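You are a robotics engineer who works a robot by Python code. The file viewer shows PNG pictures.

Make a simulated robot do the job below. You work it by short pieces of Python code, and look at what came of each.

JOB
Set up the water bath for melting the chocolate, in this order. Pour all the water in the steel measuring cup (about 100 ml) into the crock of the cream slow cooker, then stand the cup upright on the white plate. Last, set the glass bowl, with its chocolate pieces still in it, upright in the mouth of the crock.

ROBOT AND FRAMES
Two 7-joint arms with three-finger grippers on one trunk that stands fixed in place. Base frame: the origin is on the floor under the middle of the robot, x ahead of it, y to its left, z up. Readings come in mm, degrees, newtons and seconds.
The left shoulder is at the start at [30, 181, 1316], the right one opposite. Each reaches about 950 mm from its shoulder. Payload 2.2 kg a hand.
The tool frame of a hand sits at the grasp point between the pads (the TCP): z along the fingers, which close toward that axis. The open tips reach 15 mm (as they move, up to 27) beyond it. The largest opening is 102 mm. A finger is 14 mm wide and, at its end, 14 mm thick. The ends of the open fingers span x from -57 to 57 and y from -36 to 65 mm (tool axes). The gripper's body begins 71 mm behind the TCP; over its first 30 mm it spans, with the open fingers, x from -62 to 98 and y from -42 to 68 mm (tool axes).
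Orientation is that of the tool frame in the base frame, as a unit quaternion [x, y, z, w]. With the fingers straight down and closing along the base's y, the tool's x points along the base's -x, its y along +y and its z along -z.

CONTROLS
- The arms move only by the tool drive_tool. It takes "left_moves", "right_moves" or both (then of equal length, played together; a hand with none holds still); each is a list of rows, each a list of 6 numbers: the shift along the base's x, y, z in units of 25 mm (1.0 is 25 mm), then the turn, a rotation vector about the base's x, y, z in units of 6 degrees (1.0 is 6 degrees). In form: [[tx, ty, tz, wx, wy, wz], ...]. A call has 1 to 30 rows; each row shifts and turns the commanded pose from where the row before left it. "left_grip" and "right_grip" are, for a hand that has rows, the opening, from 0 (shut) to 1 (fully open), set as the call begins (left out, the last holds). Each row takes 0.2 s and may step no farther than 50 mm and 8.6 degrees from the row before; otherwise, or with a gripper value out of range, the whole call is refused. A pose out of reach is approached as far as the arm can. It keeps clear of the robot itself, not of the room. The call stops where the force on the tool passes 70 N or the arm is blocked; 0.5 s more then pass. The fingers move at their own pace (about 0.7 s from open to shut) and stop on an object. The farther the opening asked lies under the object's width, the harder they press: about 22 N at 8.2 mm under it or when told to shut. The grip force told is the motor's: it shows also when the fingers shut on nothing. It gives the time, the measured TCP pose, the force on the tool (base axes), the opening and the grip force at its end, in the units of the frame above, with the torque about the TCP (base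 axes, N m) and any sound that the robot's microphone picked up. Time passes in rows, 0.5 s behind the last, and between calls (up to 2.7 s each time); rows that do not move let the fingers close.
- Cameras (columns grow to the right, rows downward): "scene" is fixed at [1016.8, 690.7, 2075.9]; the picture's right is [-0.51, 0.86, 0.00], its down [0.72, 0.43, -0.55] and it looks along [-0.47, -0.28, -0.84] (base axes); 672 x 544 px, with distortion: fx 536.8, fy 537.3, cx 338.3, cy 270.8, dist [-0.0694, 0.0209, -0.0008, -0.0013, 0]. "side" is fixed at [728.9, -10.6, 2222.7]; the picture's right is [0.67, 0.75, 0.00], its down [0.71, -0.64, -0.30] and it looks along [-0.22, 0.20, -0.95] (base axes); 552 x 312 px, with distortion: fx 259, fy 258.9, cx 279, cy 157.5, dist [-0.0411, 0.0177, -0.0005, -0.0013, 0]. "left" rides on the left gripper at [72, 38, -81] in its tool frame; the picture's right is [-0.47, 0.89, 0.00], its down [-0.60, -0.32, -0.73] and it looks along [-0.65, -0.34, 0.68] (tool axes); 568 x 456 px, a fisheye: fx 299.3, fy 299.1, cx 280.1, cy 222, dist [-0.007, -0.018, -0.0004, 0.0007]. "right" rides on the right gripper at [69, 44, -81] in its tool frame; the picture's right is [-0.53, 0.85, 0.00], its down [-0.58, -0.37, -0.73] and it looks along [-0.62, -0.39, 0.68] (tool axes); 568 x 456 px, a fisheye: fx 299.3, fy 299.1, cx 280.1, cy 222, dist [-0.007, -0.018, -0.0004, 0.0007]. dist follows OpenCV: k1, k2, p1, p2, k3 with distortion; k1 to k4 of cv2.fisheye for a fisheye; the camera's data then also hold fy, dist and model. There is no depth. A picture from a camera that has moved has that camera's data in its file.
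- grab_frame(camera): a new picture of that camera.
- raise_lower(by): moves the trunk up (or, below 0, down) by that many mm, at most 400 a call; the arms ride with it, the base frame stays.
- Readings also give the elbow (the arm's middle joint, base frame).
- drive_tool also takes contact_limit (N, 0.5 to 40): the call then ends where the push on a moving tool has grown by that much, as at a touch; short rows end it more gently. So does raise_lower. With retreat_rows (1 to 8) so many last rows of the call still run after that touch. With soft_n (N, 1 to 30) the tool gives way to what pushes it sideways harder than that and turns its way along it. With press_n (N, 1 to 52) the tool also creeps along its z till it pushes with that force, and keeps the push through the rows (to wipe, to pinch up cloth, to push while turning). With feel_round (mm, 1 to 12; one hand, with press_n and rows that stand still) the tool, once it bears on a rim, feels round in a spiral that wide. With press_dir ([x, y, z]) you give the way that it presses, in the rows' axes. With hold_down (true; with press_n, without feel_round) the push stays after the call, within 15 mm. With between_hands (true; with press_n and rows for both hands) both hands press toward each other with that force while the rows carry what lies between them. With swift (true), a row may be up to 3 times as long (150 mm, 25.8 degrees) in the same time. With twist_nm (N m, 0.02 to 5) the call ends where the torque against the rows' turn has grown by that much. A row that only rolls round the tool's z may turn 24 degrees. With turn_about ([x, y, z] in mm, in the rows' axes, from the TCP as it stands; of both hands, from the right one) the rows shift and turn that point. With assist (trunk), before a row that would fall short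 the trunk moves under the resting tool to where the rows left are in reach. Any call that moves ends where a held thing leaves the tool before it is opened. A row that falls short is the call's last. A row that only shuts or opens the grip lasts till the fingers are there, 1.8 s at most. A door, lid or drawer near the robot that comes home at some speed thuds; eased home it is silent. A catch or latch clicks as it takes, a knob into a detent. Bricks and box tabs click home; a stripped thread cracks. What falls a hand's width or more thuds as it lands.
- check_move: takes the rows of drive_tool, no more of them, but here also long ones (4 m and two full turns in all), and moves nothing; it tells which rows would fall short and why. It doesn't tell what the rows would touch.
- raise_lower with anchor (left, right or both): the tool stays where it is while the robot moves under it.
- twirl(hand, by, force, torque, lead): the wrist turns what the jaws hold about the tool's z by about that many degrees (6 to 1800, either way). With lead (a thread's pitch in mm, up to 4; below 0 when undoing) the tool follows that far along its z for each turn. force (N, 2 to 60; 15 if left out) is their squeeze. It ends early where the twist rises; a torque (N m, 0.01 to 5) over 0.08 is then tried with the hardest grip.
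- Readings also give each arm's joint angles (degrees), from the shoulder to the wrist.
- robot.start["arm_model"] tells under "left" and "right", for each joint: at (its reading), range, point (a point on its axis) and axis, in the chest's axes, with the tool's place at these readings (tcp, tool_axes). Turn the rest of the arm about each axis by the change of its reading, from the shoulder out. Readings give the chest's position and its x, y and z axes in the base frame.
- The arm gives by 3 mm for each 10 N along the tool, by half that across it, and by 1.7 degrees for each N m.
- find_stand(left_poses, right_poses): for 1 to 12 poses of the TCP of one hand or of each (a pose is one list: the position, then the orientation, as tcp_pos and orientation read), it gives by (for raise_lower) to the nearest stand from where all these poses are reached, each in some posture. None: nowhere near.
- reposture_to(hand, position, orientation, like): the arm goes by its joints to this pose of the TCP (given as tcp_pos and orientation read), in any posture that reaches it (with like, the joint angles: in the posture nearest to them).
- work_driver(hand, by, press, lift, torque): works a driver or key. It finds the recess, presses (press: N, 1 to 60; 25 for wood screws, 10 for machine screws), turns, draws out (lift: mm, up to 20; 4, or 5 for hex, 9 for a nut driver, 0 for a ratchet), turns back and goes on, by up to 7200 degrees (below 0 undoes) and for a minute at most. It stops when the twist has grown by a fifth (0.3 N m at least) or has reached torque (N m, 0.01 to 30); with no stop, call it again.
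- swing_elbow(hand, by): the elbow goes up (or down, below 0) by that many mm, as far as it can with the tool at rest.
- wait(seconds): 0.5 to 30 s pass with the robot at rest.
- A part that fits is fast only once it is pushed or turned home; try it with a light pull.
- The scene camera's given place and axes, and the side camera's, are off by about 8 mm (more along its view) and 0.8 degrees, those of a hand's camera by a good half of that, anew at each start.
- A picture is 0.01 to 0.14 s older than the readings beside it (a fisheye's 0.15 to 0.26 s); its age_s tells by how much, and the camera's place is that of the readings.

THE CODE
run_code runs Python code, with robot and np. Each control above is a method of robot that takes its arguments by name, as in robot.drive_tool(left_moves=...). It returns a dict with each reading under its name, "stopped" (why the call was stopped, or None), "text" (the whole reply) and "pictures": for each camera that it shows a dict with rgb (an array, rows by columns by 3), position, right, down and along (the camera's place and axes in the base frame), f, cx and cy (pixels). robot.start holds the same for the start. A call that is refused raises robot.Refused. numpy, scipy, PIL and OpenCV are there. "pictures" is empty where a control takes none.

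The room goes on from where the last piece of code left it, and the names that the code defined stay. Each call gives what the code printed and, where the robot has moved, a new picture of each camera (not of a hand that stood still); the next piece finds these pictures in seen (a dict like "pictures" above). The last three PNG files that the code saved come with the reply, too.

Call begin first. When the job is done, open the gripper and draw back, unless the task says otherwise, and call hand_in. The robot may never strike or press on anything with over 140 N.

Request:
begin()

```text
The code runs in /workdir/runs/start0.
t: 0.0
left_tcp_pos: [272.3, 415.6, 1394.3]
left_orientation: [-0.001, 1.0, 0.0, -0.001]
left_contact_force: [-0.1, 0.8, 0.2]
left_wrist_torque: [-0.01, 0.0, 0.02]
left_gripper_width: 100.0
left_gripper_force: 0.1
left_joint angles: [25.0, -20.5, 3.6, 112.5, -18.6, 76.3, -21.8]
left_elbow: [-42.8, 278.0, 1670.3]
right_tcp_pos: [495.3, 5.8, 1365.0]
right_orientation: [-0.001, 1.0, -0.002, -0.001]
right_contact_force: [-0.5, 0.8, 0.2]
right_wrist_torque: [0.0, -0.03, 0.01]
right_gripper_width: 99.5
right_gripper_force: 0.1
right_joint angles: [-30.3, 21.5, 12.6, 80.5, -17.7, 76.5, 36.2]
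right_elbow: [208.3, -189.0, 1641.8]
trunk travel left (down, up): [-400.0, 140.0]
chest position: [3.2, 2.2, 1315.1]
chest axes: [[1.0, 0.0, -0.002], [0.0, 1.0, -0.0011], [0.002, 0.0011, 1.0]]
at 0 s; pictures: scene, right, left, side
```

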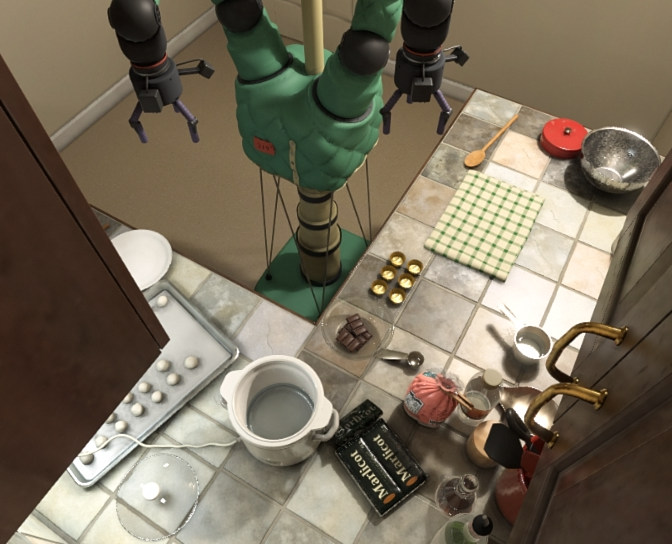

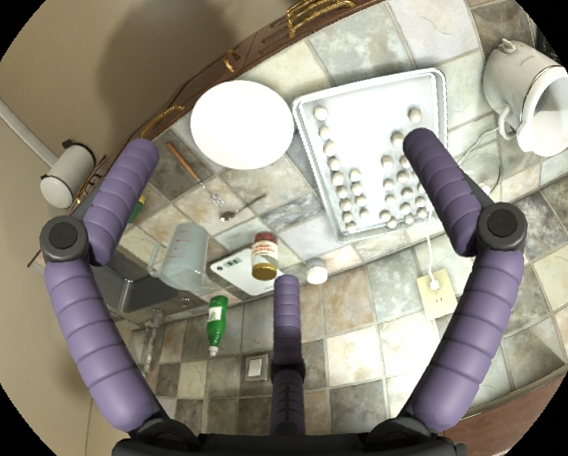

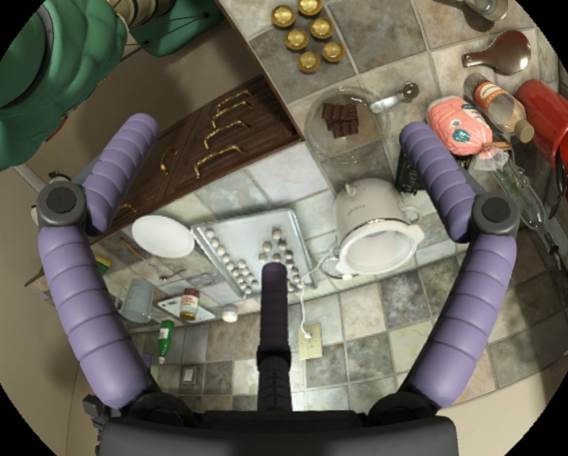

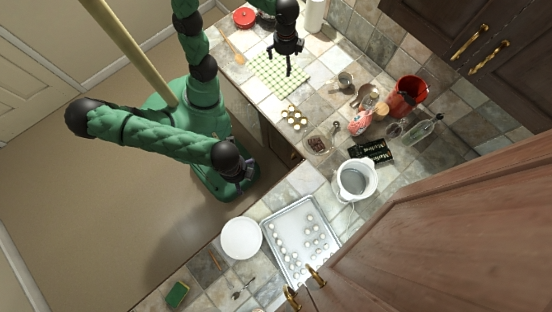

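```python
import cv2, numpy as np, json
from PIL import Image
from scipy.spatial.transform import Rotation as R
np.set_printoptions(precision=3, suppress=True, linewidth=160)
st=robot.start
print(st.keys())
for k,p in st['pictures'].items():
    print(k,{a:(b if a!='rgb' else b.shape) for a,b in p.items()})
print(st['arm_model'])
def up(p,box=None,s=3,name='a.png',grid=None):
    im=p['rgb'] if isinstance(p,dict) else p
    if box is None: box=(0,0,im.shape[1],im.shape[0])
    x0,y0,x1,y1=box
    c=cv2.resize(np.ascontiguousarray(im[y0:y1,x0:x1]),None,fx=s,fy=s,interpolation=cv2.INTER_CUBIC)
    if grid:
        for x in range((x0//grid+1)*grid,x1,grid):
            X=int((x-x0+.5)*s); cv2.line(c,(X,0),(X,8),(0,255,255),1); cv2.putText(c,str(x),(X-10,20),0,0.4,(0,255,255),1)
        for y in range((y0//grid+1)*grid,y1,grid):
            Y=int((y-y0+.5)*s); cv2.line(c,(0,Y),(8,Y),(0,255,255),1); cv2.putText(c,str(y),(10,Y+4),0,0.4,(0,255,255),1)
    if name: Image.fromarray(c).save(name)
    return c
P0=st['pictures']
up(P0['scene'],(200,270,640,544),3,'a.png',20)
up(P0['side'],(200,20,460,290),4,'b.png',20)
up(P0['left'],(270,0,568,300),4,'c.png',20)
```

```text
dict_keys(['stopped', 'text', 't', 'left_tcp_pos', 'left_orientation', 'left_contact_force', 'left_wrist_torque', 'left_gripper_width', 'left_gripper_force', 'left_joint angles', 'left_elbow', 'right_tcp_pos', 'right_orientation', 'right_contact_force', 'right_wrist_torque', 'right_gripper_width', 'right_gripper_force', 'right_joint angles', 'right_elbow', 'trunk travel left (down, up)', 'chest position', 'chest axes', 'pictures', 'arm_model'])
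scene {'position': array([1016.8,  690.7, 2075.9]), 'right': array([-0.513,  0.858,  0.   ]), 'down': array([ 0.718,  0.43 , -0.547]), 'along': array([-0.469, -0.281, -0.837]), 'f': 536.8, 'cx': 338.3, 'cy': 270.8, 'fy': 537.3, 'dist': array([-0.069,  0.021, -0.001, -0.001,  0.   ]), 'model': 'radial', 'age_s': 0.028, 'rgb': (544, 672, 3)}
right {'position': array([ 425.3,   48.9, 1445.9]), 'right': array([ 0.533,  0.846, -0.002]), 'down': array([ 0.578, -0.363,  0.731]), 'along': array([ 0.617, -0.391, -0.683]), 'f': 299.3, 'cx': 280.1, 'cy': 222.0, 'fy': 299.1, 'dist': array([-0.007, -0.018, -0.   ,  0.001]), 'model': 'fisheye', 'age_s': 0.185, 'rgb': (456, 568, 3)}
left {'position': array([ 198.3,  453. , 1475.4]), 'right': array([ 0.464,  0.886, -0.001]), 'down': array([ 0.605, -0.316,  0.731]), 'along': array([ 0.647, -0.34 , -0.683]), 'f': 299.3, 'cx': 280.1, 'cy': 222.0, 'fy': 299.1, 'dist': array([-0.007, -0.018, -0.   ,  0.001]), 'model': 'fisheye', 'age_s': 0.193, 'rgb': (456, 568, 3)}
side {'position': array([ 728.9,  -10.6, 2222.7]), 'right': array([0.666, 0.746, 0.   ]), 'down': array([ 0.712, -0.636, -0.298]), 'along': array([-0.222,  0.198, -0.955]), 'f': 259.0, 'cx': 279.0, 'cy': 157.5, 'fy': 258.9, 'dist': array([-0.041,  0.018, -0.001, -0.001,  0.   ]), 'model': 'radial', 'age_s': 0.033, 'rgb': (312, 552, 3)}
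{'left': {'at': [24.99, -20.46, 3.58, 112.53, -18.64, 76.26, -21.83], 'range': [[-129.0, 129.0], [-84.0, 118.0], [-26.0, 95.0], [2.0, 147.0], [-164.0, 164.0], [-115.0, 115.0], [-172.0, 172.0]], 'point': [[27.7, 122.5, -155.8], [27.4, 179.8, 1.6], [-32.3, 213.8, 175.8], [-48.9, 271.7, 357.0], [54.2, 326.1, 366.1], [266.3, 411.0, 311.0], [266.5, 411.1, 241.0]], 'axis': [[-0.0019, 0.3419, 0.9398], [-0.4218, 0.8518, -0.3107], [-0.4218, 0.8518, -0.3107], [-0.4218, 0.8518, -0.3107], [-0.9025, -0.3614, 0.2344], [-0.3718, 0.9283, -0.0001], [-0.0029, -0.0011, 1.0]], 'slides': [False, False, False, False, False, False, False], 'tcp': [267.0, 411.3, 82.5], 'tool_axes': [[-1.0, 0.0001, -0.0029], [0.0001, 1.0, 0.0011], [0.0029, 0.0011, -1.0]]}, 'right': {'at': [-30.29, 21.51, 12.58, 80.48, -17.75, 76.47, 36.16], 'range': [[-129.0, 129.0], [-84.0, 118.0], [-26.0, 95.0], [2.0, 147.0], [-164.0, 164.0], [-115.0, 115.0], [-172.0, 172.0]], 'point': [[27.7, -125.1, -156.1], [27.4, -182.7, 1.2], [86.3, -210.1, 176.8], [203.8, -191.5, 326.2], [304.3, -132.4, 335.9], [489.0, 2.4, 281.6], [489.2, 2.5, 211.6]], 'axis': [[0.0019, 0.3439, -0.939], [-0.5049, 0.8108, 0.296], [-0.5049, 0.8108, 0.296], [-0.5049, 0.8108, 0.296], [0.7858, 0.5737, -0.2311], [-0.5898, 0.8076, -0.0006], [0.0028, 0.0013, -1.0]], 'slides': [False, False, False, False, False, False, False], 'tcp': [489.6, 2.7, 53.1], 'tool_axes': [[-1.0, 0.0004, -0.0028], [0.0004, 1.0, 0.0013], [0.0028, 0.0013, -1.0]]}}
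at 0 s; pictures: a.png, b.png, c.png
```

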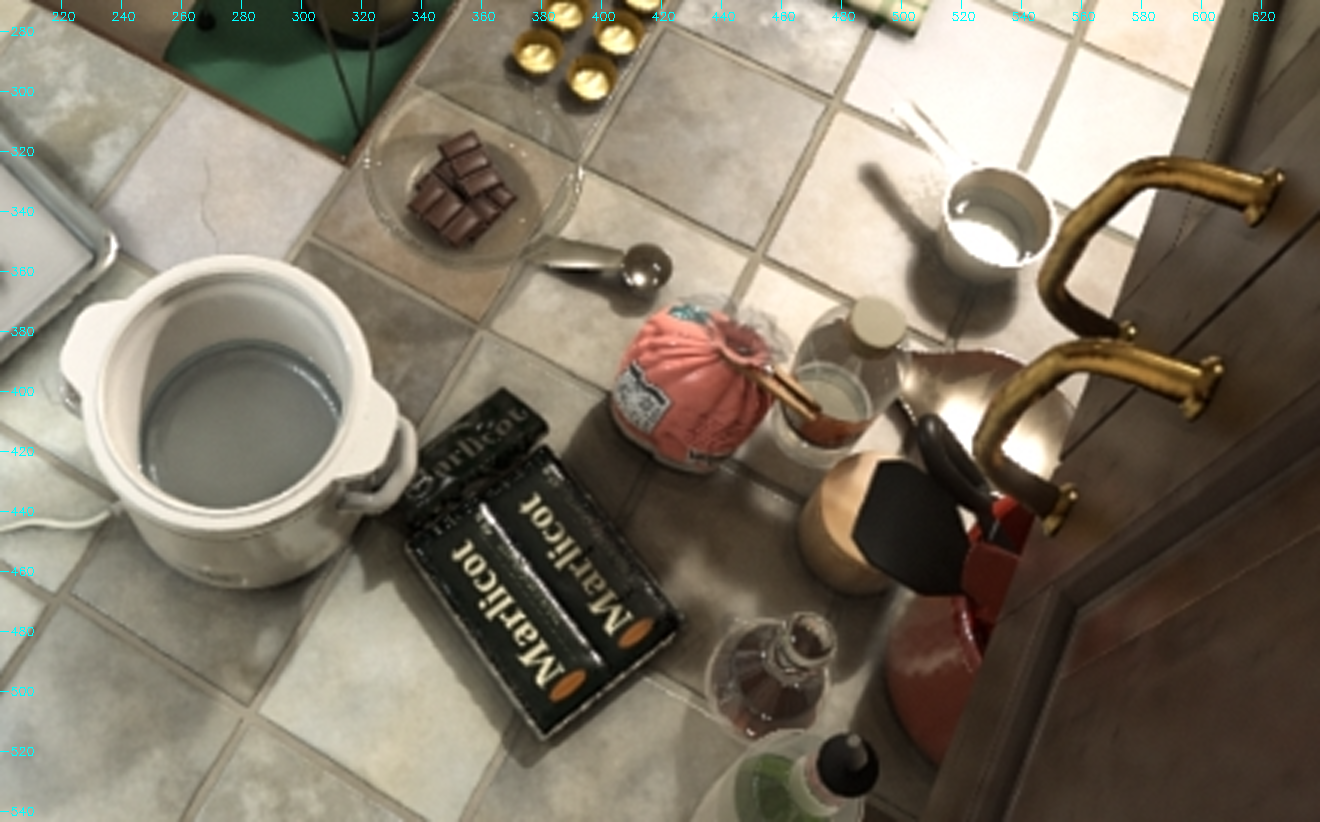

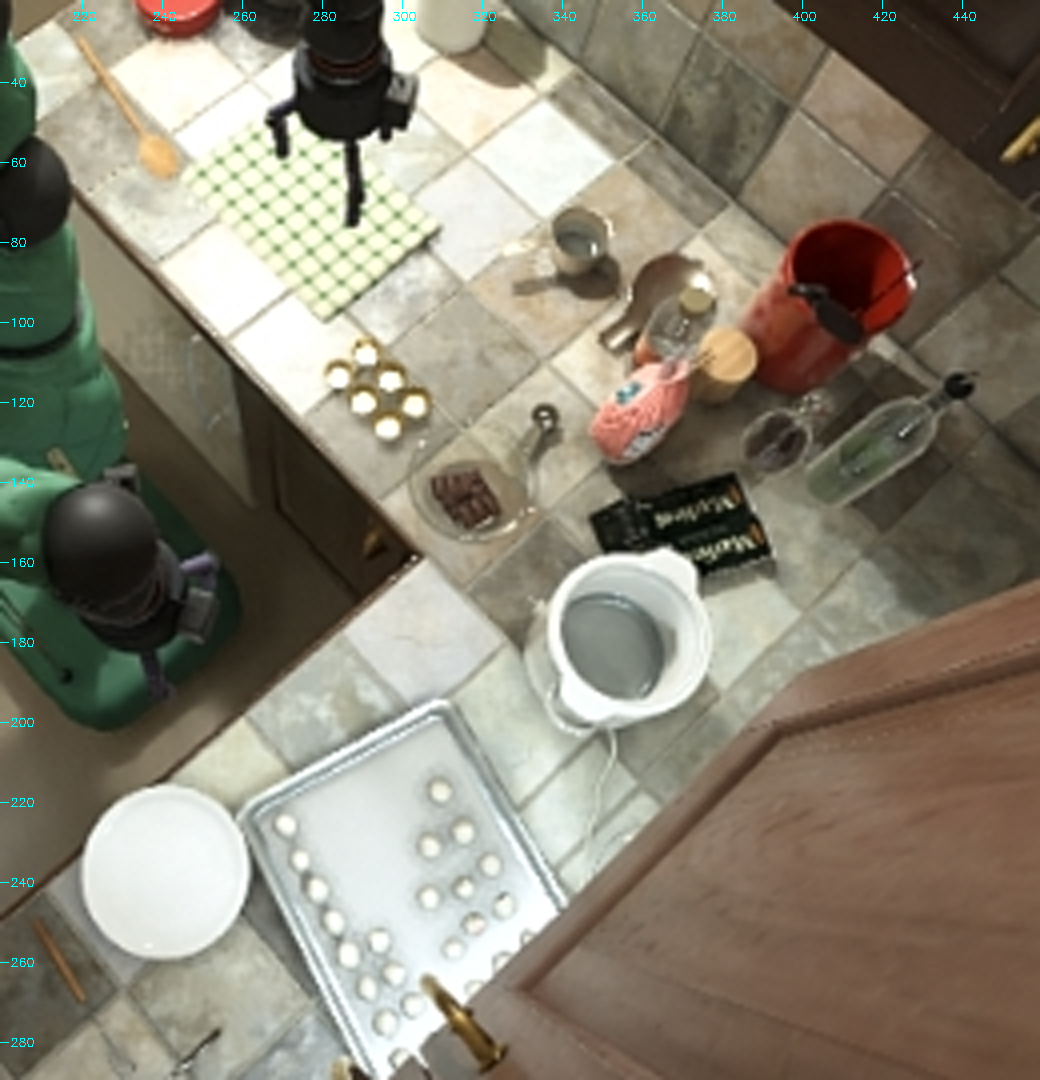

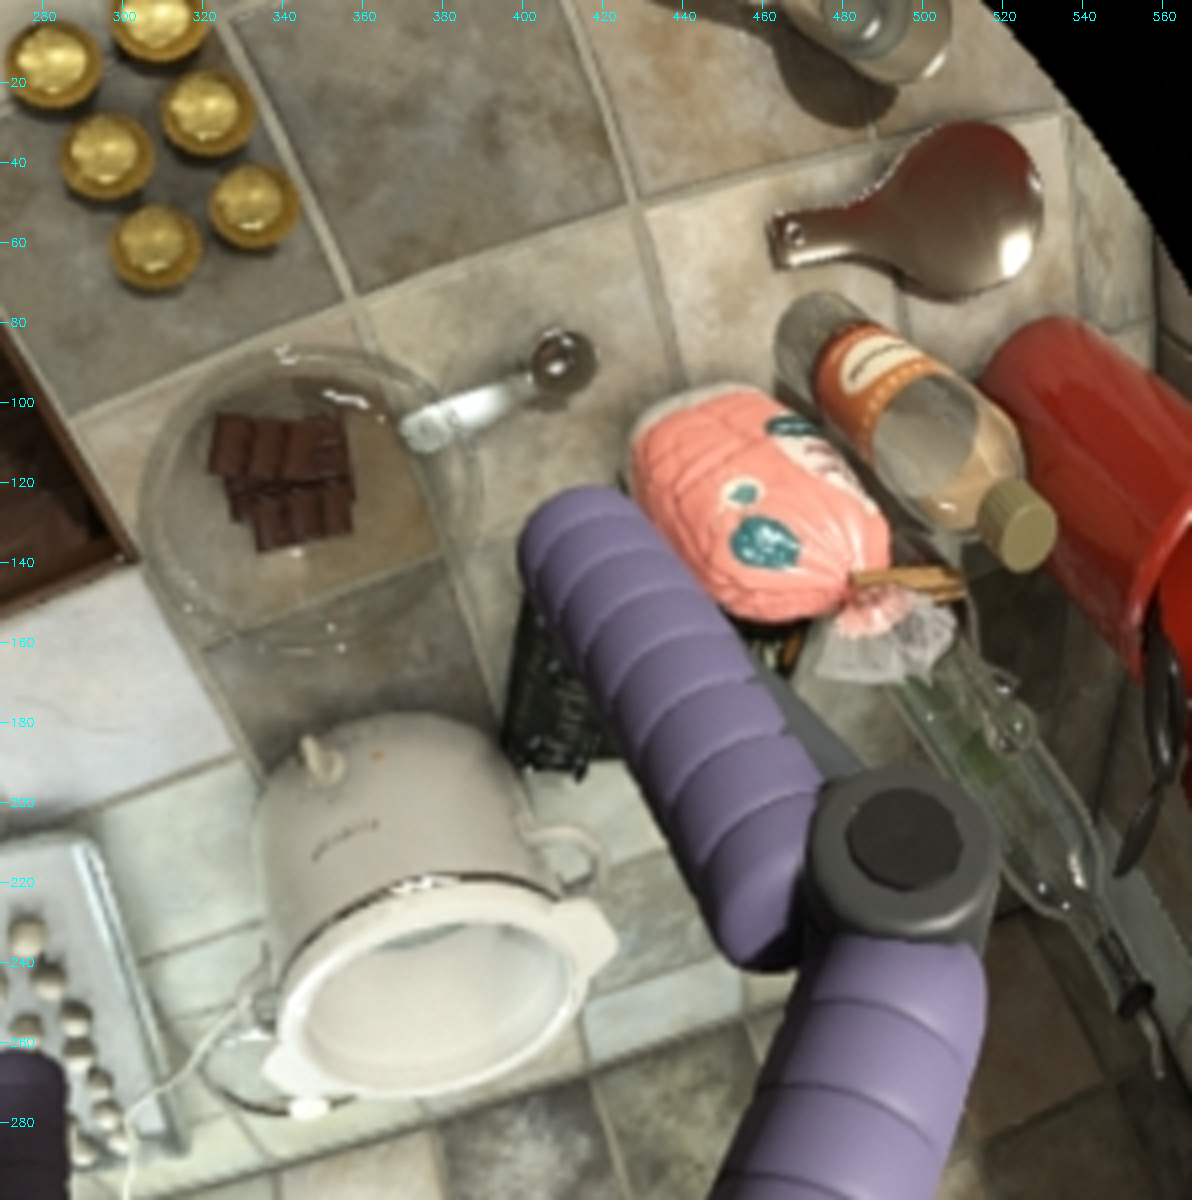

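```python
def Kof(p): return np.array([[p['f'],0,p['cx']],[0,p['fy'],p['cy']],[0,0,1.]])
def Rof(p):
    M=np.array([p['right'],p['down'],p['along']],float).T
    U,S,Vt=np.linalg.svd(M); return U@Vt
def ray(p,uv):
    a=np.array(uv,float).reshape(-1,1,2)
    if p['model']=='fisheye':
        xd=(a[:,0,0]-p['cx'])/p['f']; yd=(a[:,0,1]-p['cy'])/p['fy']
        td=np.hypot(xd,yd); t=td.copy(); k=p['dist']
        for _ in range(30): t=td/(1+k[0]*t**2+k[1]*t**4+k[2]*t**6+k[3]*t**8)
        s=np.sin(t)/np.maximum(td,1e-9)
        d=np.c_[xd*s,yd*s,np.cos(t)]
    else:
        n=cv2.undistortPoints(a,Kof(p),np.array(p['dist'],float))[:,0]
        d=np.c_[n,np.ones(len(n))]
    d=d/np.linalg.norm(d,axis=1)[:,None]
    d=d@Rof(p).T
    return d[0] if np.ndim(uv)==1 else d
def proj(p,X):
    X1=np.atleast_2d(np.array(X,float))
    c=(X1-p['position'])@Rof(p)
    if p['model']=='fisheye':
        r=np.hypot(c[:,0],c[:,1]); t=np.arctan2(r,c[:,2]); k=p['dist']
        td=t*(1+k[0]*t**2+k[1]*t**4+k[2]*t**6+k[3]*t**8)
        uv=np.c_[p['cx']+p['f']*td*c[:,0]/np.maximum(r,1e-9),p['cy']+p['fy']*td*c[:,1]/np.maximum(r,1e-9)]
    else:
        uv=cv2.projectPoints(c.reshape(-1,1,3),np.zeros(3),np.zeros(3),Kof(p),np.array(p['dist'],float))[0][:,0]
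    return uv[0] if np.ndim(X)==1 else uv
def onz(p,uv,z):
    d=ray(p,uv); 
    if d.ndim==1: return p['position']+d*(z-p['position'][2])/d[2]
    return p['position']+d*((z-p['position'][2])/d[:,2])[:,None]
def tri(*obs):
    A=np.zeros((3,3));b=np.zeros(3)
    for p,uv in obs:
        d=ray(p,uv); M=np.eye(3)-np.outer(d,d); A+=M; b+=M@p['position']
    X=np.linalg.solve(A,b)
    return X,[np.round(proj(p,X)-uv,1) for p,uv in obs]
S,D,L,Rr=P0['scene'],P0['side'],P0['left'],P0['right']
print('corner',tri((S,(314.5,323)),(D,(304.5,158.5)),(L,(303.5,140))))
print('choc',tri((S,(353,333)),(D,(315.5,143)),(L,(341,119))))
print('cup rim',tri((S,(532.5,341)),(D,(345,78))))
print('crock rim',tri((S,(277,400)),(D,(357,178.5)),(L,(378,246))))
print('plate',tri((D,(241,237.5)),(L,(163,236)),(Rr,(243,125))))
print('scoop',tri((S,(415,359)),(D,(335.5,123.5)),(L,(410,91))))
print('bottlecap',tri((S,(492,377)),(D,(373.5,94.5)),(L,(526,132))))
print('tile',tri((S,(451,353)),(L,(427.5,49.5))))
print('tile',tri((S,(393,326)),(L,(358,74))))
print('handle tip',tri((S,(500,305)),(D,(326,82))))
```

```text
corner (array([522.931, 342.755, 926.911]), [array([ 5.1, -0.5]), array([-1.4,  1.7]), array([1.7, 2.7])])
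choc (array([502.837, 437.928, 940.949]), [array([ 5.2, -1.4]), array([-1.6,  2.2]), array([3.2, 2.6])])
cup rim (array([ 359.532,  797.914, 1025.315]), [array([ 2.5, -2. ]), array([0.2, 1.3])])
crock rim (array([ 769.807,  413.867, 1070.137]), [array([4.1, 1.8]), array([-2.6,  1.4]), array([2.5, 3. ])])
plate (array([ 608.634, -149.265,  940.298]), [array([-0.7,  0.9]), array([0.9, 2.1]), array([ 0.4, -4.9])])
scoop (array([493.565, 592.711, 948.096]), [array([ 4.3, -0.7]), array([-2.,  2.]), array([4. , 2.6])])
bottlecap (array([ 538.111,  753.398, 1124.174]), [array([4.8, 1.8]), array([-3.,  2.]), array([3.8, 4.2])])
tile (array([426.389, 652.726, 916.63 ]), [array([2. , 0.1]), array([-1.7,  1.3])])
tile (array([430.938, 499.383, 909.24 ]), [array([1.4, 0.3]), array([-1.3,  1. ])])
handle tip (array([ 310.191,  702.622, 1025.227]), [array([ 2.8, -2.3]), array([0.3, 1.5])])
at 0 s; pictures: none, as the robot has not moved
```

```python
def gam(im,g=0.55): return (255*(im/255.)**g).astype(np.uint8)
up(gam(S['rgb']),(440,100,672,544),3,'a.png',20)
up(gam(D['rgb']),(260,0,552,312),4,'b.png',20)
up(gam(Rr['rgb']),(0,0,568,456),2,'c.png',40)
```

```text
at 0 s; pictures: a.png, b.png, c.png
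```

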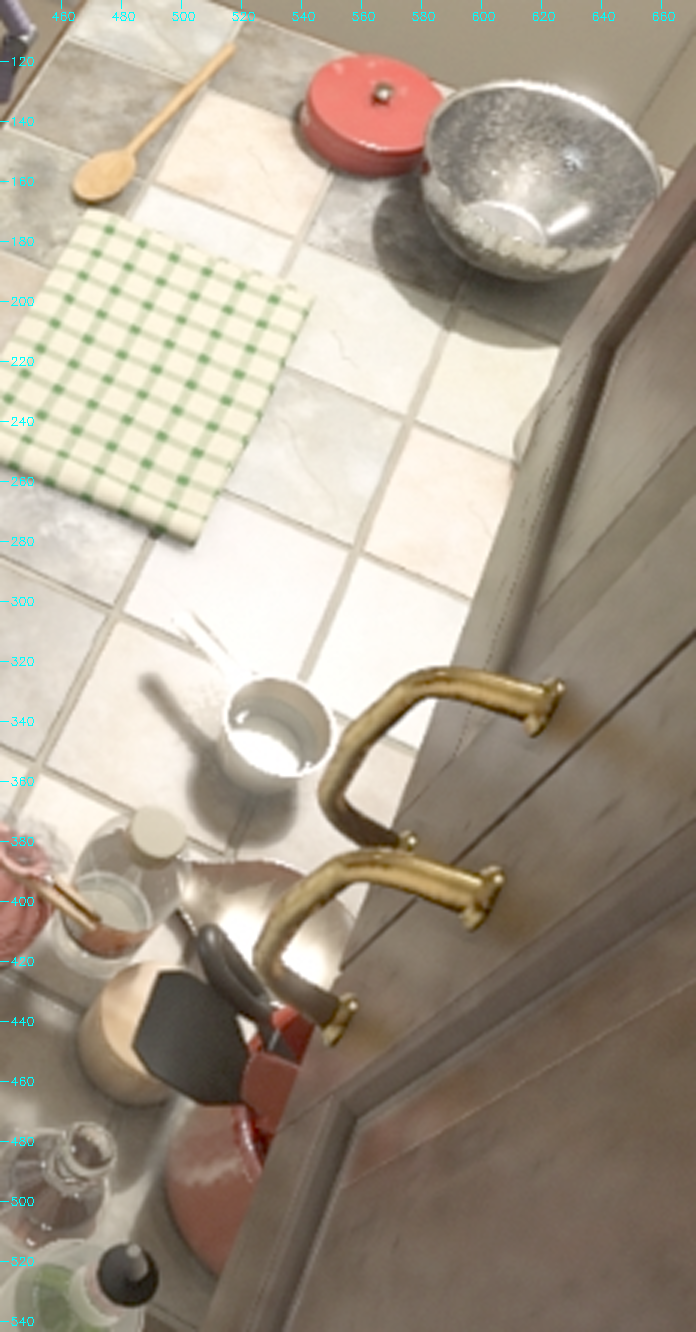

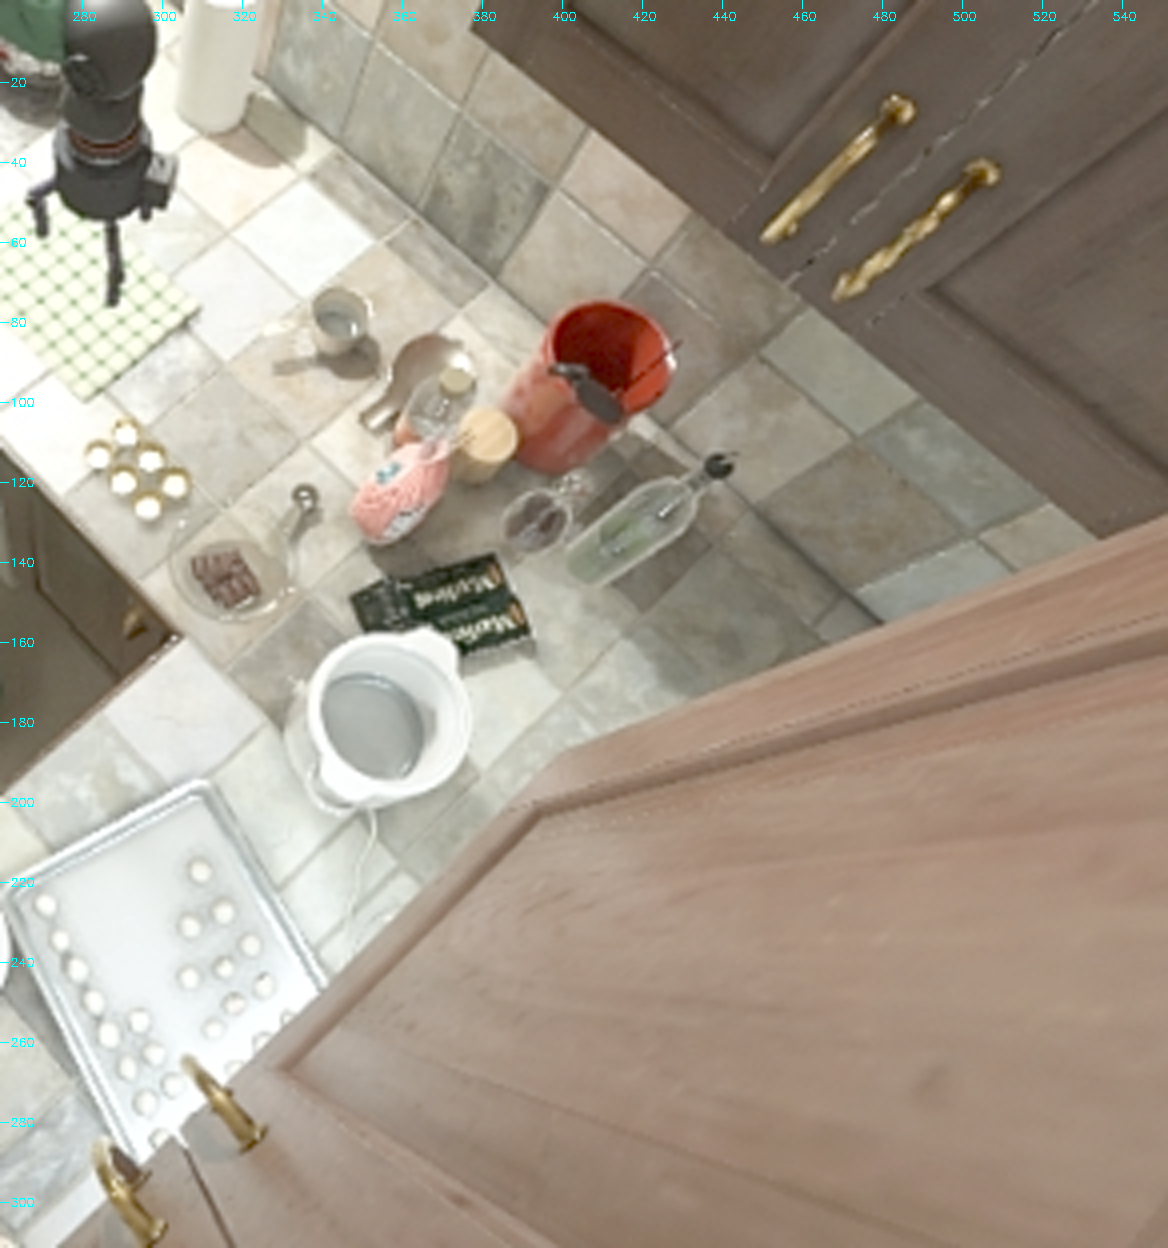

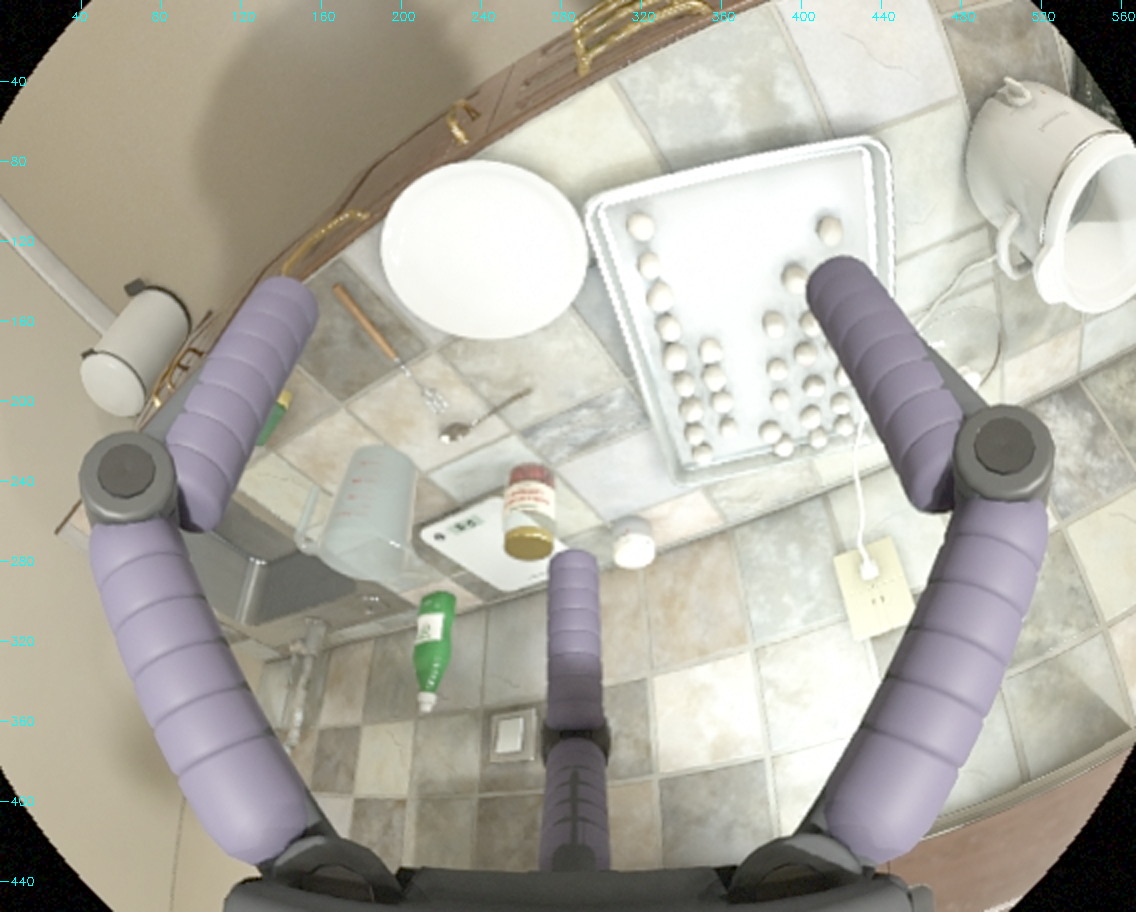

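```python
print('h1 top',tri((S,(622,335)),(D,(484,26.5))))
print('h2 top',tri((S,(602,398)),(D,(505,43))))
print('h2 bot',tri((S,(553,438)),(D,(472,70))))
print('door gap bottom',tri((S,(554,423)),(D,(456,71))))
for z in (1380,1450,1500):
    print(z,'front cab corner',onz(D,(400,188),z),onz(D,(275,310),z),onz(S,(168,340),z),onz(S,(0,540),z), onz(Rr,(470,410),z), onz(Rr,(565,368),z))
print('front cab corner',tri((S,(168,341)),(D,(400,188))))
for uv in [(328,22),(384,68),(480,155)]: print('wall',onz(D,uv,918))
for uv in [(150,335),(330,290),(440,240)]: print('wall',onz(Rr,uv,918))
print(robot.check_move(left_moves=[[0,4,0,0,0,15]])['text'])
```

```text
h1 top (array([ 696.256,  805.753, 1642.685]), [array([ 3.8, -2.9]), array([-0.2,  1.6])])
h2 top (array([ 767.571,  805.298, 1642.311]), [array([ 1.6, -1.2]), array([-0. ,  0.6])])
h2 bot (array([ 764.494,  805.79 , 1515.758]), [array([ 1.8, -1.4]), array([0.1, 0.7])])
door gap bottom (array([ 730.364,  808.665, 1474.551]), [array([ 0.6, -0.5]), array([0. , 0.3])])
1380 front cab corner [ 880.065  393.355 1380.   ] [ 872.462 -154.074 1380.   ] [ 854.18   308.147 1380.   ] [1165.938  307.475 1380.   ] [4861.791  193.445 1380.   ] [8245.875 2980.956 1380.   ]
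1450 front cab corner [ 867.508  359.8   1450.   ] [ 860.536 -142.156 1450.   ] [ 870.538  346.628 1450.   ] [1150.937  346.023 1450.   ] [ 149.282   39.907 1450.   ] [ -61.261 -133.519 1450.   ]
1500 front cab corner [ 858.539  335.832 1500.   ] [ 852.018 -133.643 1500.   ] [ 882.222  374.114 1500.   ] [1140.221  373.558 1500.   ] [-3216.796   -69.763  1500.   ] [-5994.93  -2358.144  1500.   ]
front cab corner (array([ 869.796,  353.964, 1458.878]), [array([ 2.9, -1.8]), array([0.6, 1.3])])
wall [ -41.532 1098.861  918.   ]
wall [ 426.502 1103.767  918.   ]
wall [1140.22  1080.456  918.   ]
wall [ 1286.333 -1328.642   918.   ]
wall [1294.323 -291.67   918.   ]
wall [1234.243  122.201  918.   ]
every row is in reach
at 0 s; pictures: scene, side
```

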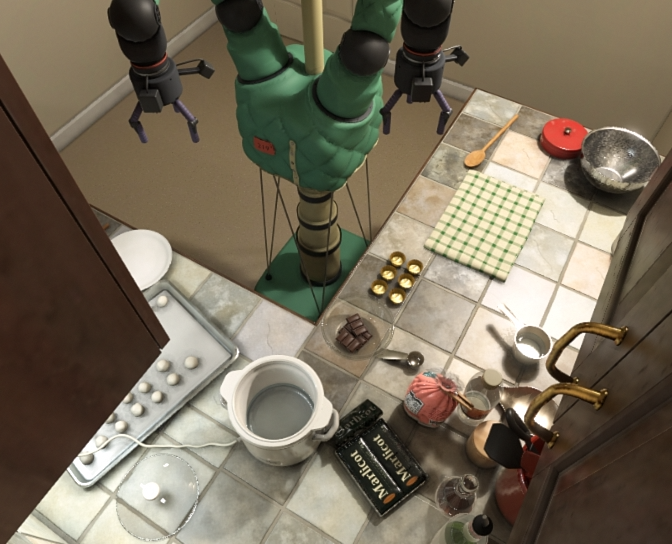

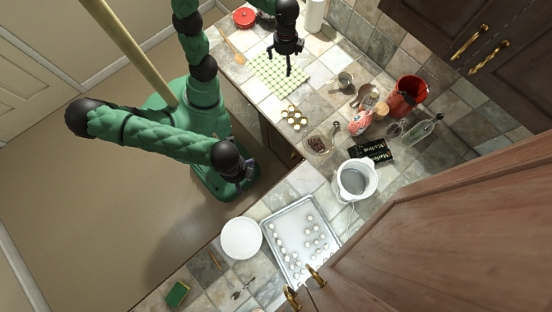

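```python
last=dict(st)
def upd(r):
    for k,v in r.items():
        if k not in('pictures',): last[k]=v
    return r
def pose(h): return np.array(last[h+'_tcp_pos'],float), R.from_quat(last[h+'_orientation'])
def brief(r,h):
    print(h,'t',r.get('t'),'pos',r.get(h+'_tcp_pos'),'q',r.get(h+'_orientation'),'F',r.get(h+'_contact_force'),'T',r.get(h+'_wrist_torque'),'w',r.get(h+'_gripper_width'),'gf',r.get(h+'_gripper_force'),'\n   J',r.get(h+'_joint angles'),'elb',r.get(h+'_elbow'),'chest',r.get('chest position'),'stopped',r.get('stopped'))
    for k in r:
        if 'sound' in k or 'heard' in k: print('   ',k,r[k])
def mkrows(p0,R0,p1,R1,step=25,astep=5,smooth=True,n=None):
    dp=np.array(p1,float)-p0; rv=(R1*R0.inv()).as_rotvec(degrees=True)
    if n is None:
        n=max(1,int(np.ceil(max(np.linalg.norm(dp)/step,np.linalg.norm(rv)/astep)*(1.5 if smooth else 1))))
    s=np.linspace(0,1,n+1)
    if smooth: s=3*s**2-2*s**3
    return [list(map(float,np.r_[dp*d/25,rv*d/6])) for d in np.diff(s)]
def drive(h,rows,grip=None,quiet=False,**kw):
    r=None
    for i in range(0,len(rows),30):
        a={h+'_moves':rows[i:i+30]}
        if grip is not None: a[h+'_grip']=grip
        r=upd(robot.drive_tool(**a,**kw))
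        if r['stopped']: break
    if not quiet: brief(r,h)
    return r
def goto(h,p1=None,R1=None,step=30,astep=6,grip=None,smooth=True,n=None,**kw):
    p0,R0=pose(h)
    if p1 is None: p1=p0
    if R1 is None: R1=R0
    return drive(h,mkrows(p0,R0,p1,R1,step,astep,smooth,n),grip,**kw)
def chk(h,*poses):
    p0,R0=pose(h); rows=[]
    for p1,R1 in poses:
        rows+=mkrows(p0,R0,p1,R1,smooth=False,n=1); p0,R0=np.array(p1,float),R1
    t=robot.check_move(**{h+'_moves':rows})['text']; print(t); return t
DOWN=R.from_quat([0,1,0,0])
def Rz(a): return R.from_euler('z',a,degrees=True)
def grab(c): return robot.grab_frame(camera=c)['pictures'][c]
r=goto('left',[290,600,1200],Rz(100)*DOWN)
print(r['text'])
```

```text
left t 6.3 pos [287.6, 597.9, 1200.5] q [0.765, -0.644, 0.0, -0.002] F [-0.2, 0.1, -0.5] T [0.0, 0.01, -0.01] w 100.0 gf 0.1 
   J [53.8, 3.0, 13.3, 97.5, -15.2, 50.4, 54.1] elb [86.3, 379.2, 1621.1] chest [3.1, 1.7, 1314.5] stopped None
t: 6.3
left_tcp_pos: [287.6, 597.9, 1200.5]
left_orientation: [0.765, -0.644, 0.0, -0.002]
left_contact_force: [-0.2, 0.1, -0.5]
left_wrist_torque: [0.0, 0.01, -0.01]
left_gripper_width: 100.0
left_gripper_force: 0.1
left_joint angles: [53.8, 3.0, 13.3, 97.5, -15.2, 50.4, 54.1]
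left_elbow: [86.3, 379.2, 1621.1]
right_tcp_pos: [495.1, 5.4, 1364.9]
right_orientation: [-0.001, 1.0, -0.002, -0.001]
right_contact_force: [-0.4, 0.6, -0.1]
right_wrist_torque: [0.02, 0.02, -0.03]
right_gripper_width: 99.5
right_gripper_force: 0.0
right_joint angles: [-30.2, 21.4, 12.6, 80.6, -17.8, 76.5, 36.1]
right_elbow: [208.3, -189.0, 1641.8]
left joints allow a turn about the tool's z of: [220.0, -110.0]
trunk travel left (down, up): [-400.0, 140.0]
chest position: [3.1, 1.7, 1314.5]
chest axes: [[1.0, 0.0, -0.0023], [0.0, 1.0, -0.0017], [0.0023, 0.0017, 1.0]]
at 6 s; pictures: scene, left, side
```

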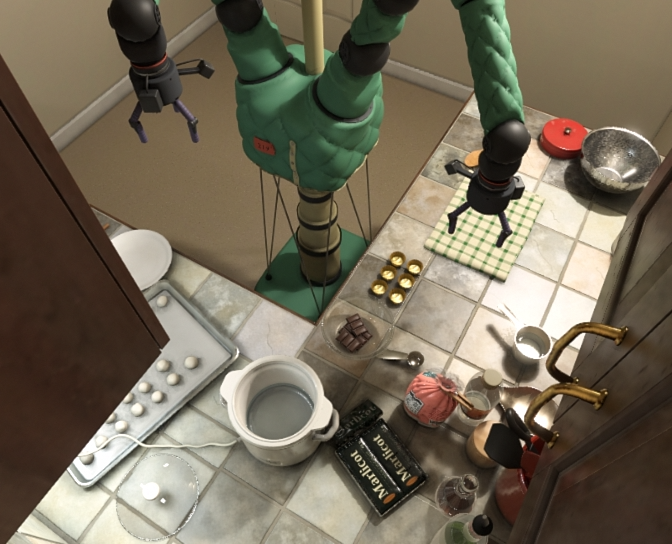

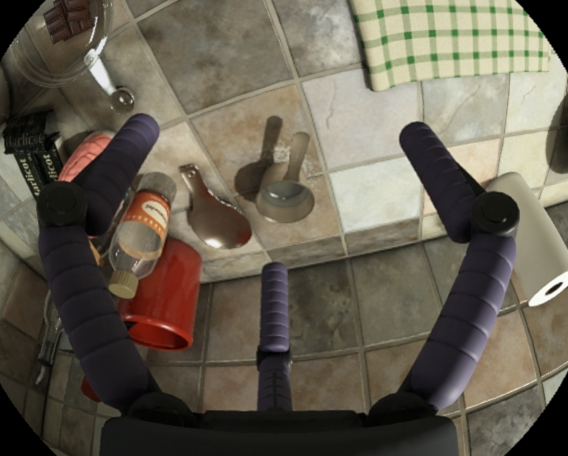

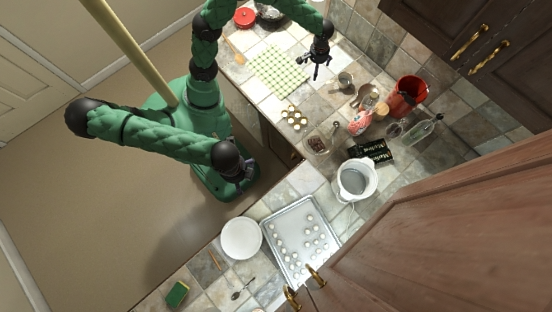

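```python
V=[seen['left']]
r=goto('left',[325,715,1100],Rz(95)*DOWN); V.append(grab('left'))
r=goto('left',[250,770,1080],Rz(45)*DOWN); V.append(grab('left'))
for i,p in enumerate(V):
    c=proj(p,[355,795,990]).astype(int); print(c)
    x0=max(0,c[0]-110); y0=max(0,c[1]-130)
    up(gam(p['rgb'],0.8),(x0,y0,x0+220,y0+220),4,'abc'[i]+'.png',20)
```

```text
left t 8.5 pos [326.9, 714.4, 1099.8] q [0.738, -0.674, -0.001, 0.003] F [0.6, -0.1, -0.9] T [0.01, 0.03, -0.01] w 100.0 gf 0.1 
   J [59.1, 29.1, 9.9, 71.9, -13.1, 52.7, 42.5] elb [151.0, 469.0, 1514.6] chest [2.5, 3.2, 1314.5] stopped None
left t 11.6 pos [249.2, 769.0, 1080.4] q [-0.381, 0.924, -0.001, -0.003] F [-0.1, 0.5, -0.1] T [0.02, 0.01, 0.01] w 100.0 gf 0.2 
   J [68.6, 32.9, 8.0, 67.8, -9.1, 52.9, -19.4] elb [118.7, 495.7, 1494.6] chest [2.2, 3.5, 1314.5] stopped None
[276 210]
[283 189]
[270 228]
at 12 s; pictures: scene, left, side, a.png, b.png, c.png
```

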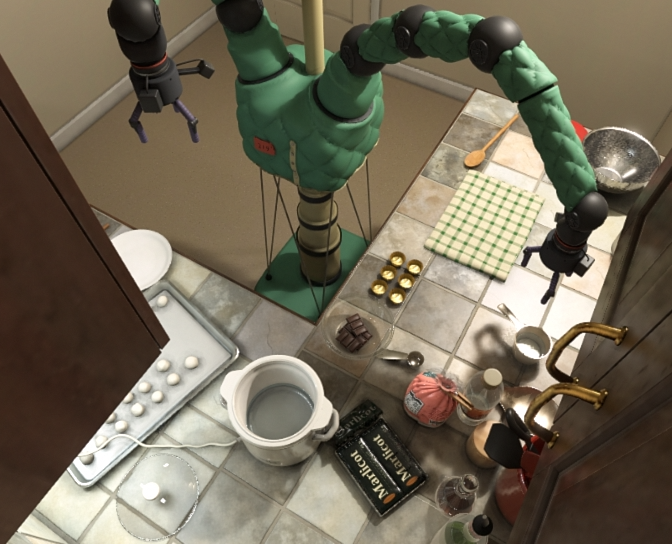

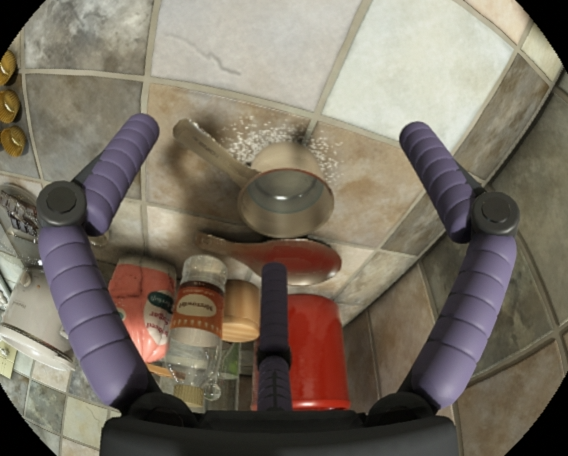

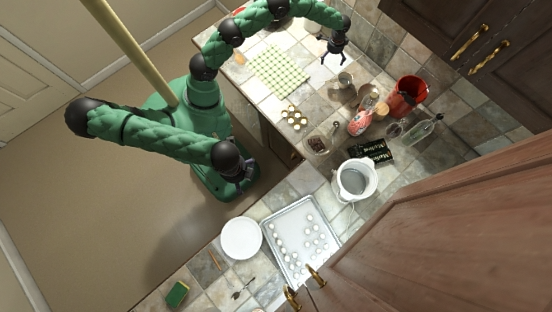

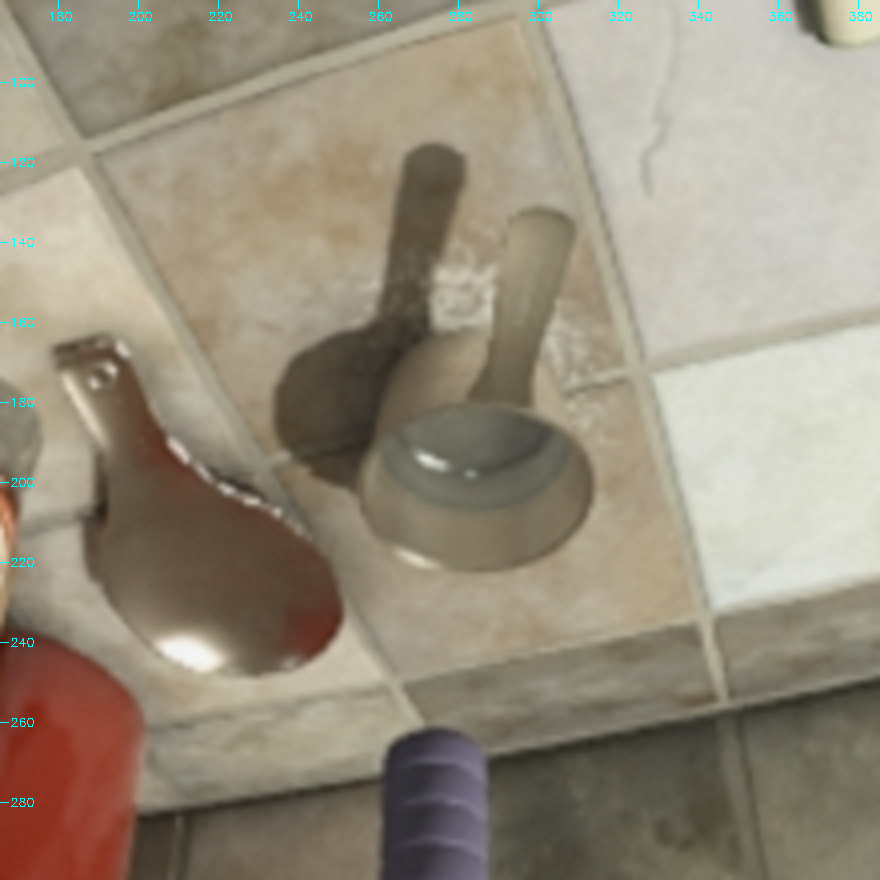

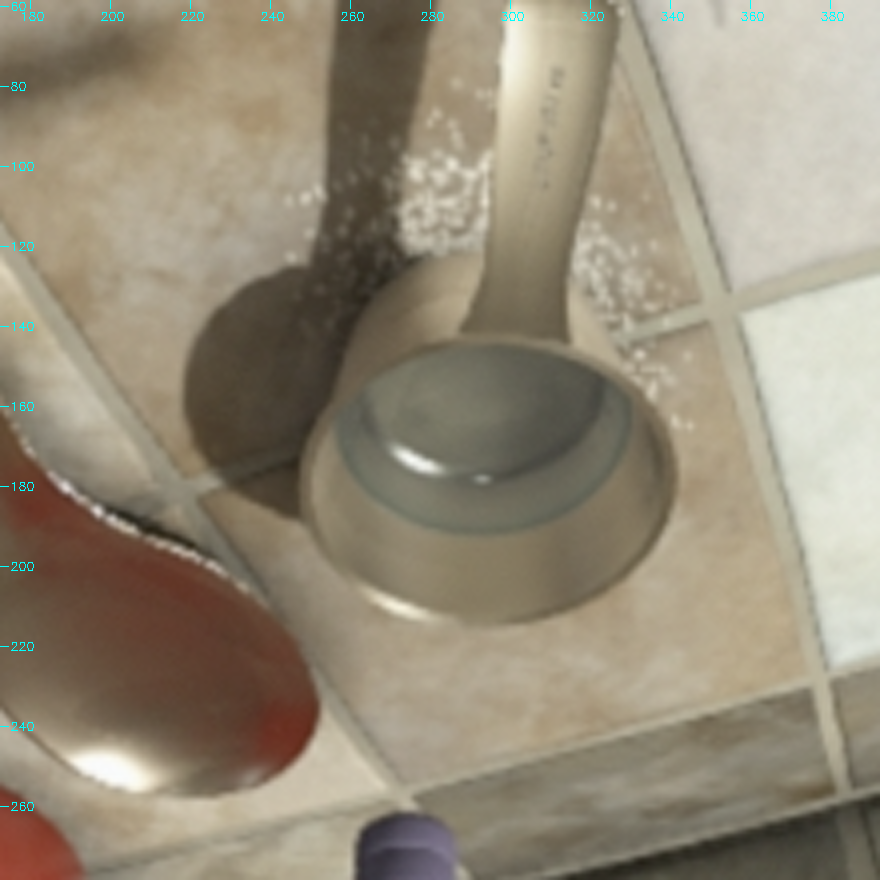

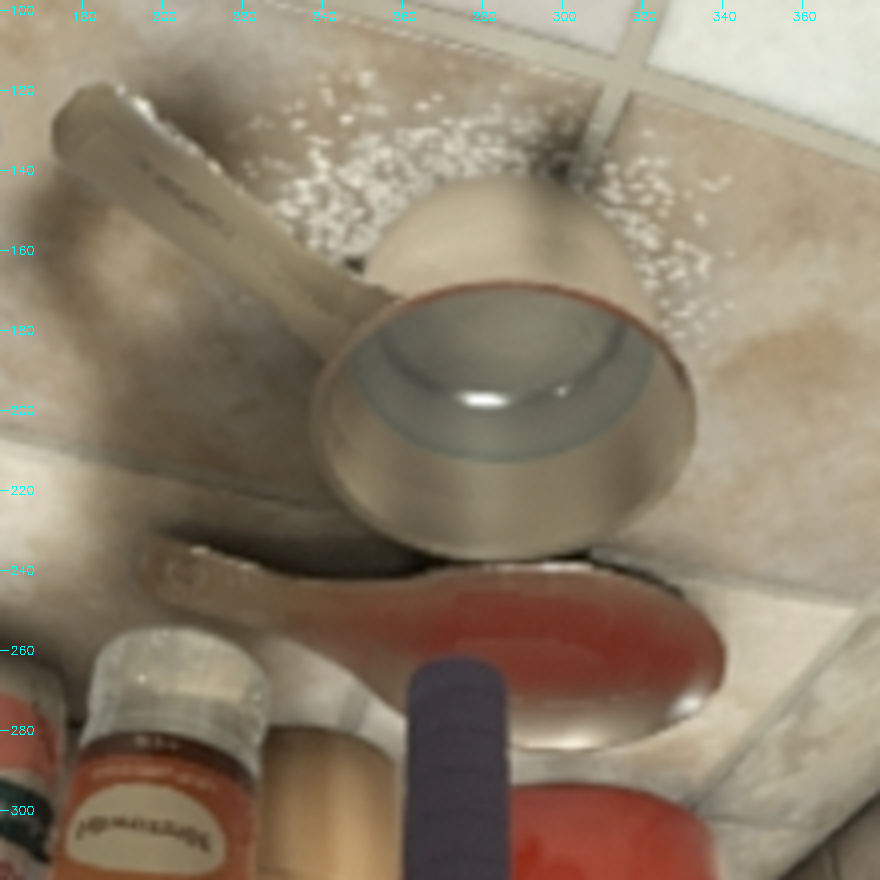

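```python
from scipy.optimize import least_squares
def circ(c,r,n=360):
    a=np.linspace(0,2*np.pi,n,endpoint=False); return np.c_[c[0]+r*np.cos(a),c[1]+r*np.sin(a),np.full(n,c[2])]
def fitcirc(obs,x0):
    def f(x):
        out=[]
        for p,pts in obs:
            X=onz(p,np.array(pts,float),x[2]); out+=list(np.hypot(X[:,0]-x[0],X[:,1]-x[1])-x[3])
        return np.array(out)
    s=least_squares(f,x0); return s.x,np.sqrt(np.mean(s.fun**2))
def px(pts,x0,y0,s): return [((x+.5)/s-.5+x0,(y+.5)/s-.5+y0) for x,y in pts]
cupobs=[(V[0],px([(360,490),(595,485),(480,403),(480,571),(400,553),(560,548),(400,423),(560,425)],166,80,4)),
(V[1],px([(300,480),(678,470),(490,335),(490,624),(360,588),(620,578),(380,362),(600,362)],173,59,4)),
(V[2],px([(310,420),(697,415),(505,282),(505,560),(380,528),(630,525),(400,302),(620,307)],160,98,4))]
print(fitcirc(cupobs,[355,795,990,38]))
r=goto('left',[300,560,1150],Rz(10)*DOWN); V.append(grab('left'))
r=goto('left',[410,450,1100],Rz(25)*DOWN); V.append(grab('left'))
r=goto('left',[470,340,1110],Rz(100)*DOWN); V.append(grab('left'))
for i,p in enumerate(V[3:]):
    c=proj(p,[503,438,960]).astype(int); print(c)
    x0=max(0,c[0]-140); y0=max(0,c[1]-140)
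    up(gam(p['rgb'],0.8),(x0,y0,x0+280,y0+280),4,'abc'[i]+'.png',20)
```

```text
(array([347.598, 807.133, 966.27 ,  43.313]), np.float64(1.4551558603382229))
left t 14.5 pos [299.6, 560.7, 1149.7] q [-0.087, 0.996, -0.001, 0.004] F [0.6, 0.3, 0.1] T [0.02, 0.0, 0.03] w 100.0 gf 0.0 
   J [51.4, 3.5, 17.6, 102.0, -17.9, 42.2, -29.8] elb [101.6, 383.3, 1611.0] chest [3.4, 1.8, 1313.4] stopped None
left t 16.7 pos [411.2, 449.9, 1100.3] q [-0.217, 0.976, 0.003, -0.003] F [0.5, -0.1, -0.3] T [-0.06, 0.05, 0.0] w 100.0 gf 0.1 
   J [33.0, 10.6, 24.5, 98.1, -27.6, 39.1, 12.5] elb [174.8, 376.6, 1581.1] chest [4.0, 2.7, 1314.1] stopped None
left t 20.8 pos [469.0, 340.3, 1110.8] q [0.766, -0.643, 0.0, -0.001] F [-0.4, 0.5, 0.1] T [0.01, 0.02, 0.02] w 100.0 gf 0.2 
   J [17.7, 11.4, 29.5, 94.9, -29.7, 41.4, 104.2] elb [209.7, 335.8, 1576.3] chest [4.2, 2.3, 1313.7] stopped None
[240 231]
[270 178]
[277 178]
at 21 s; pictures: scene, left, side, a.png, b.png, c.png
```

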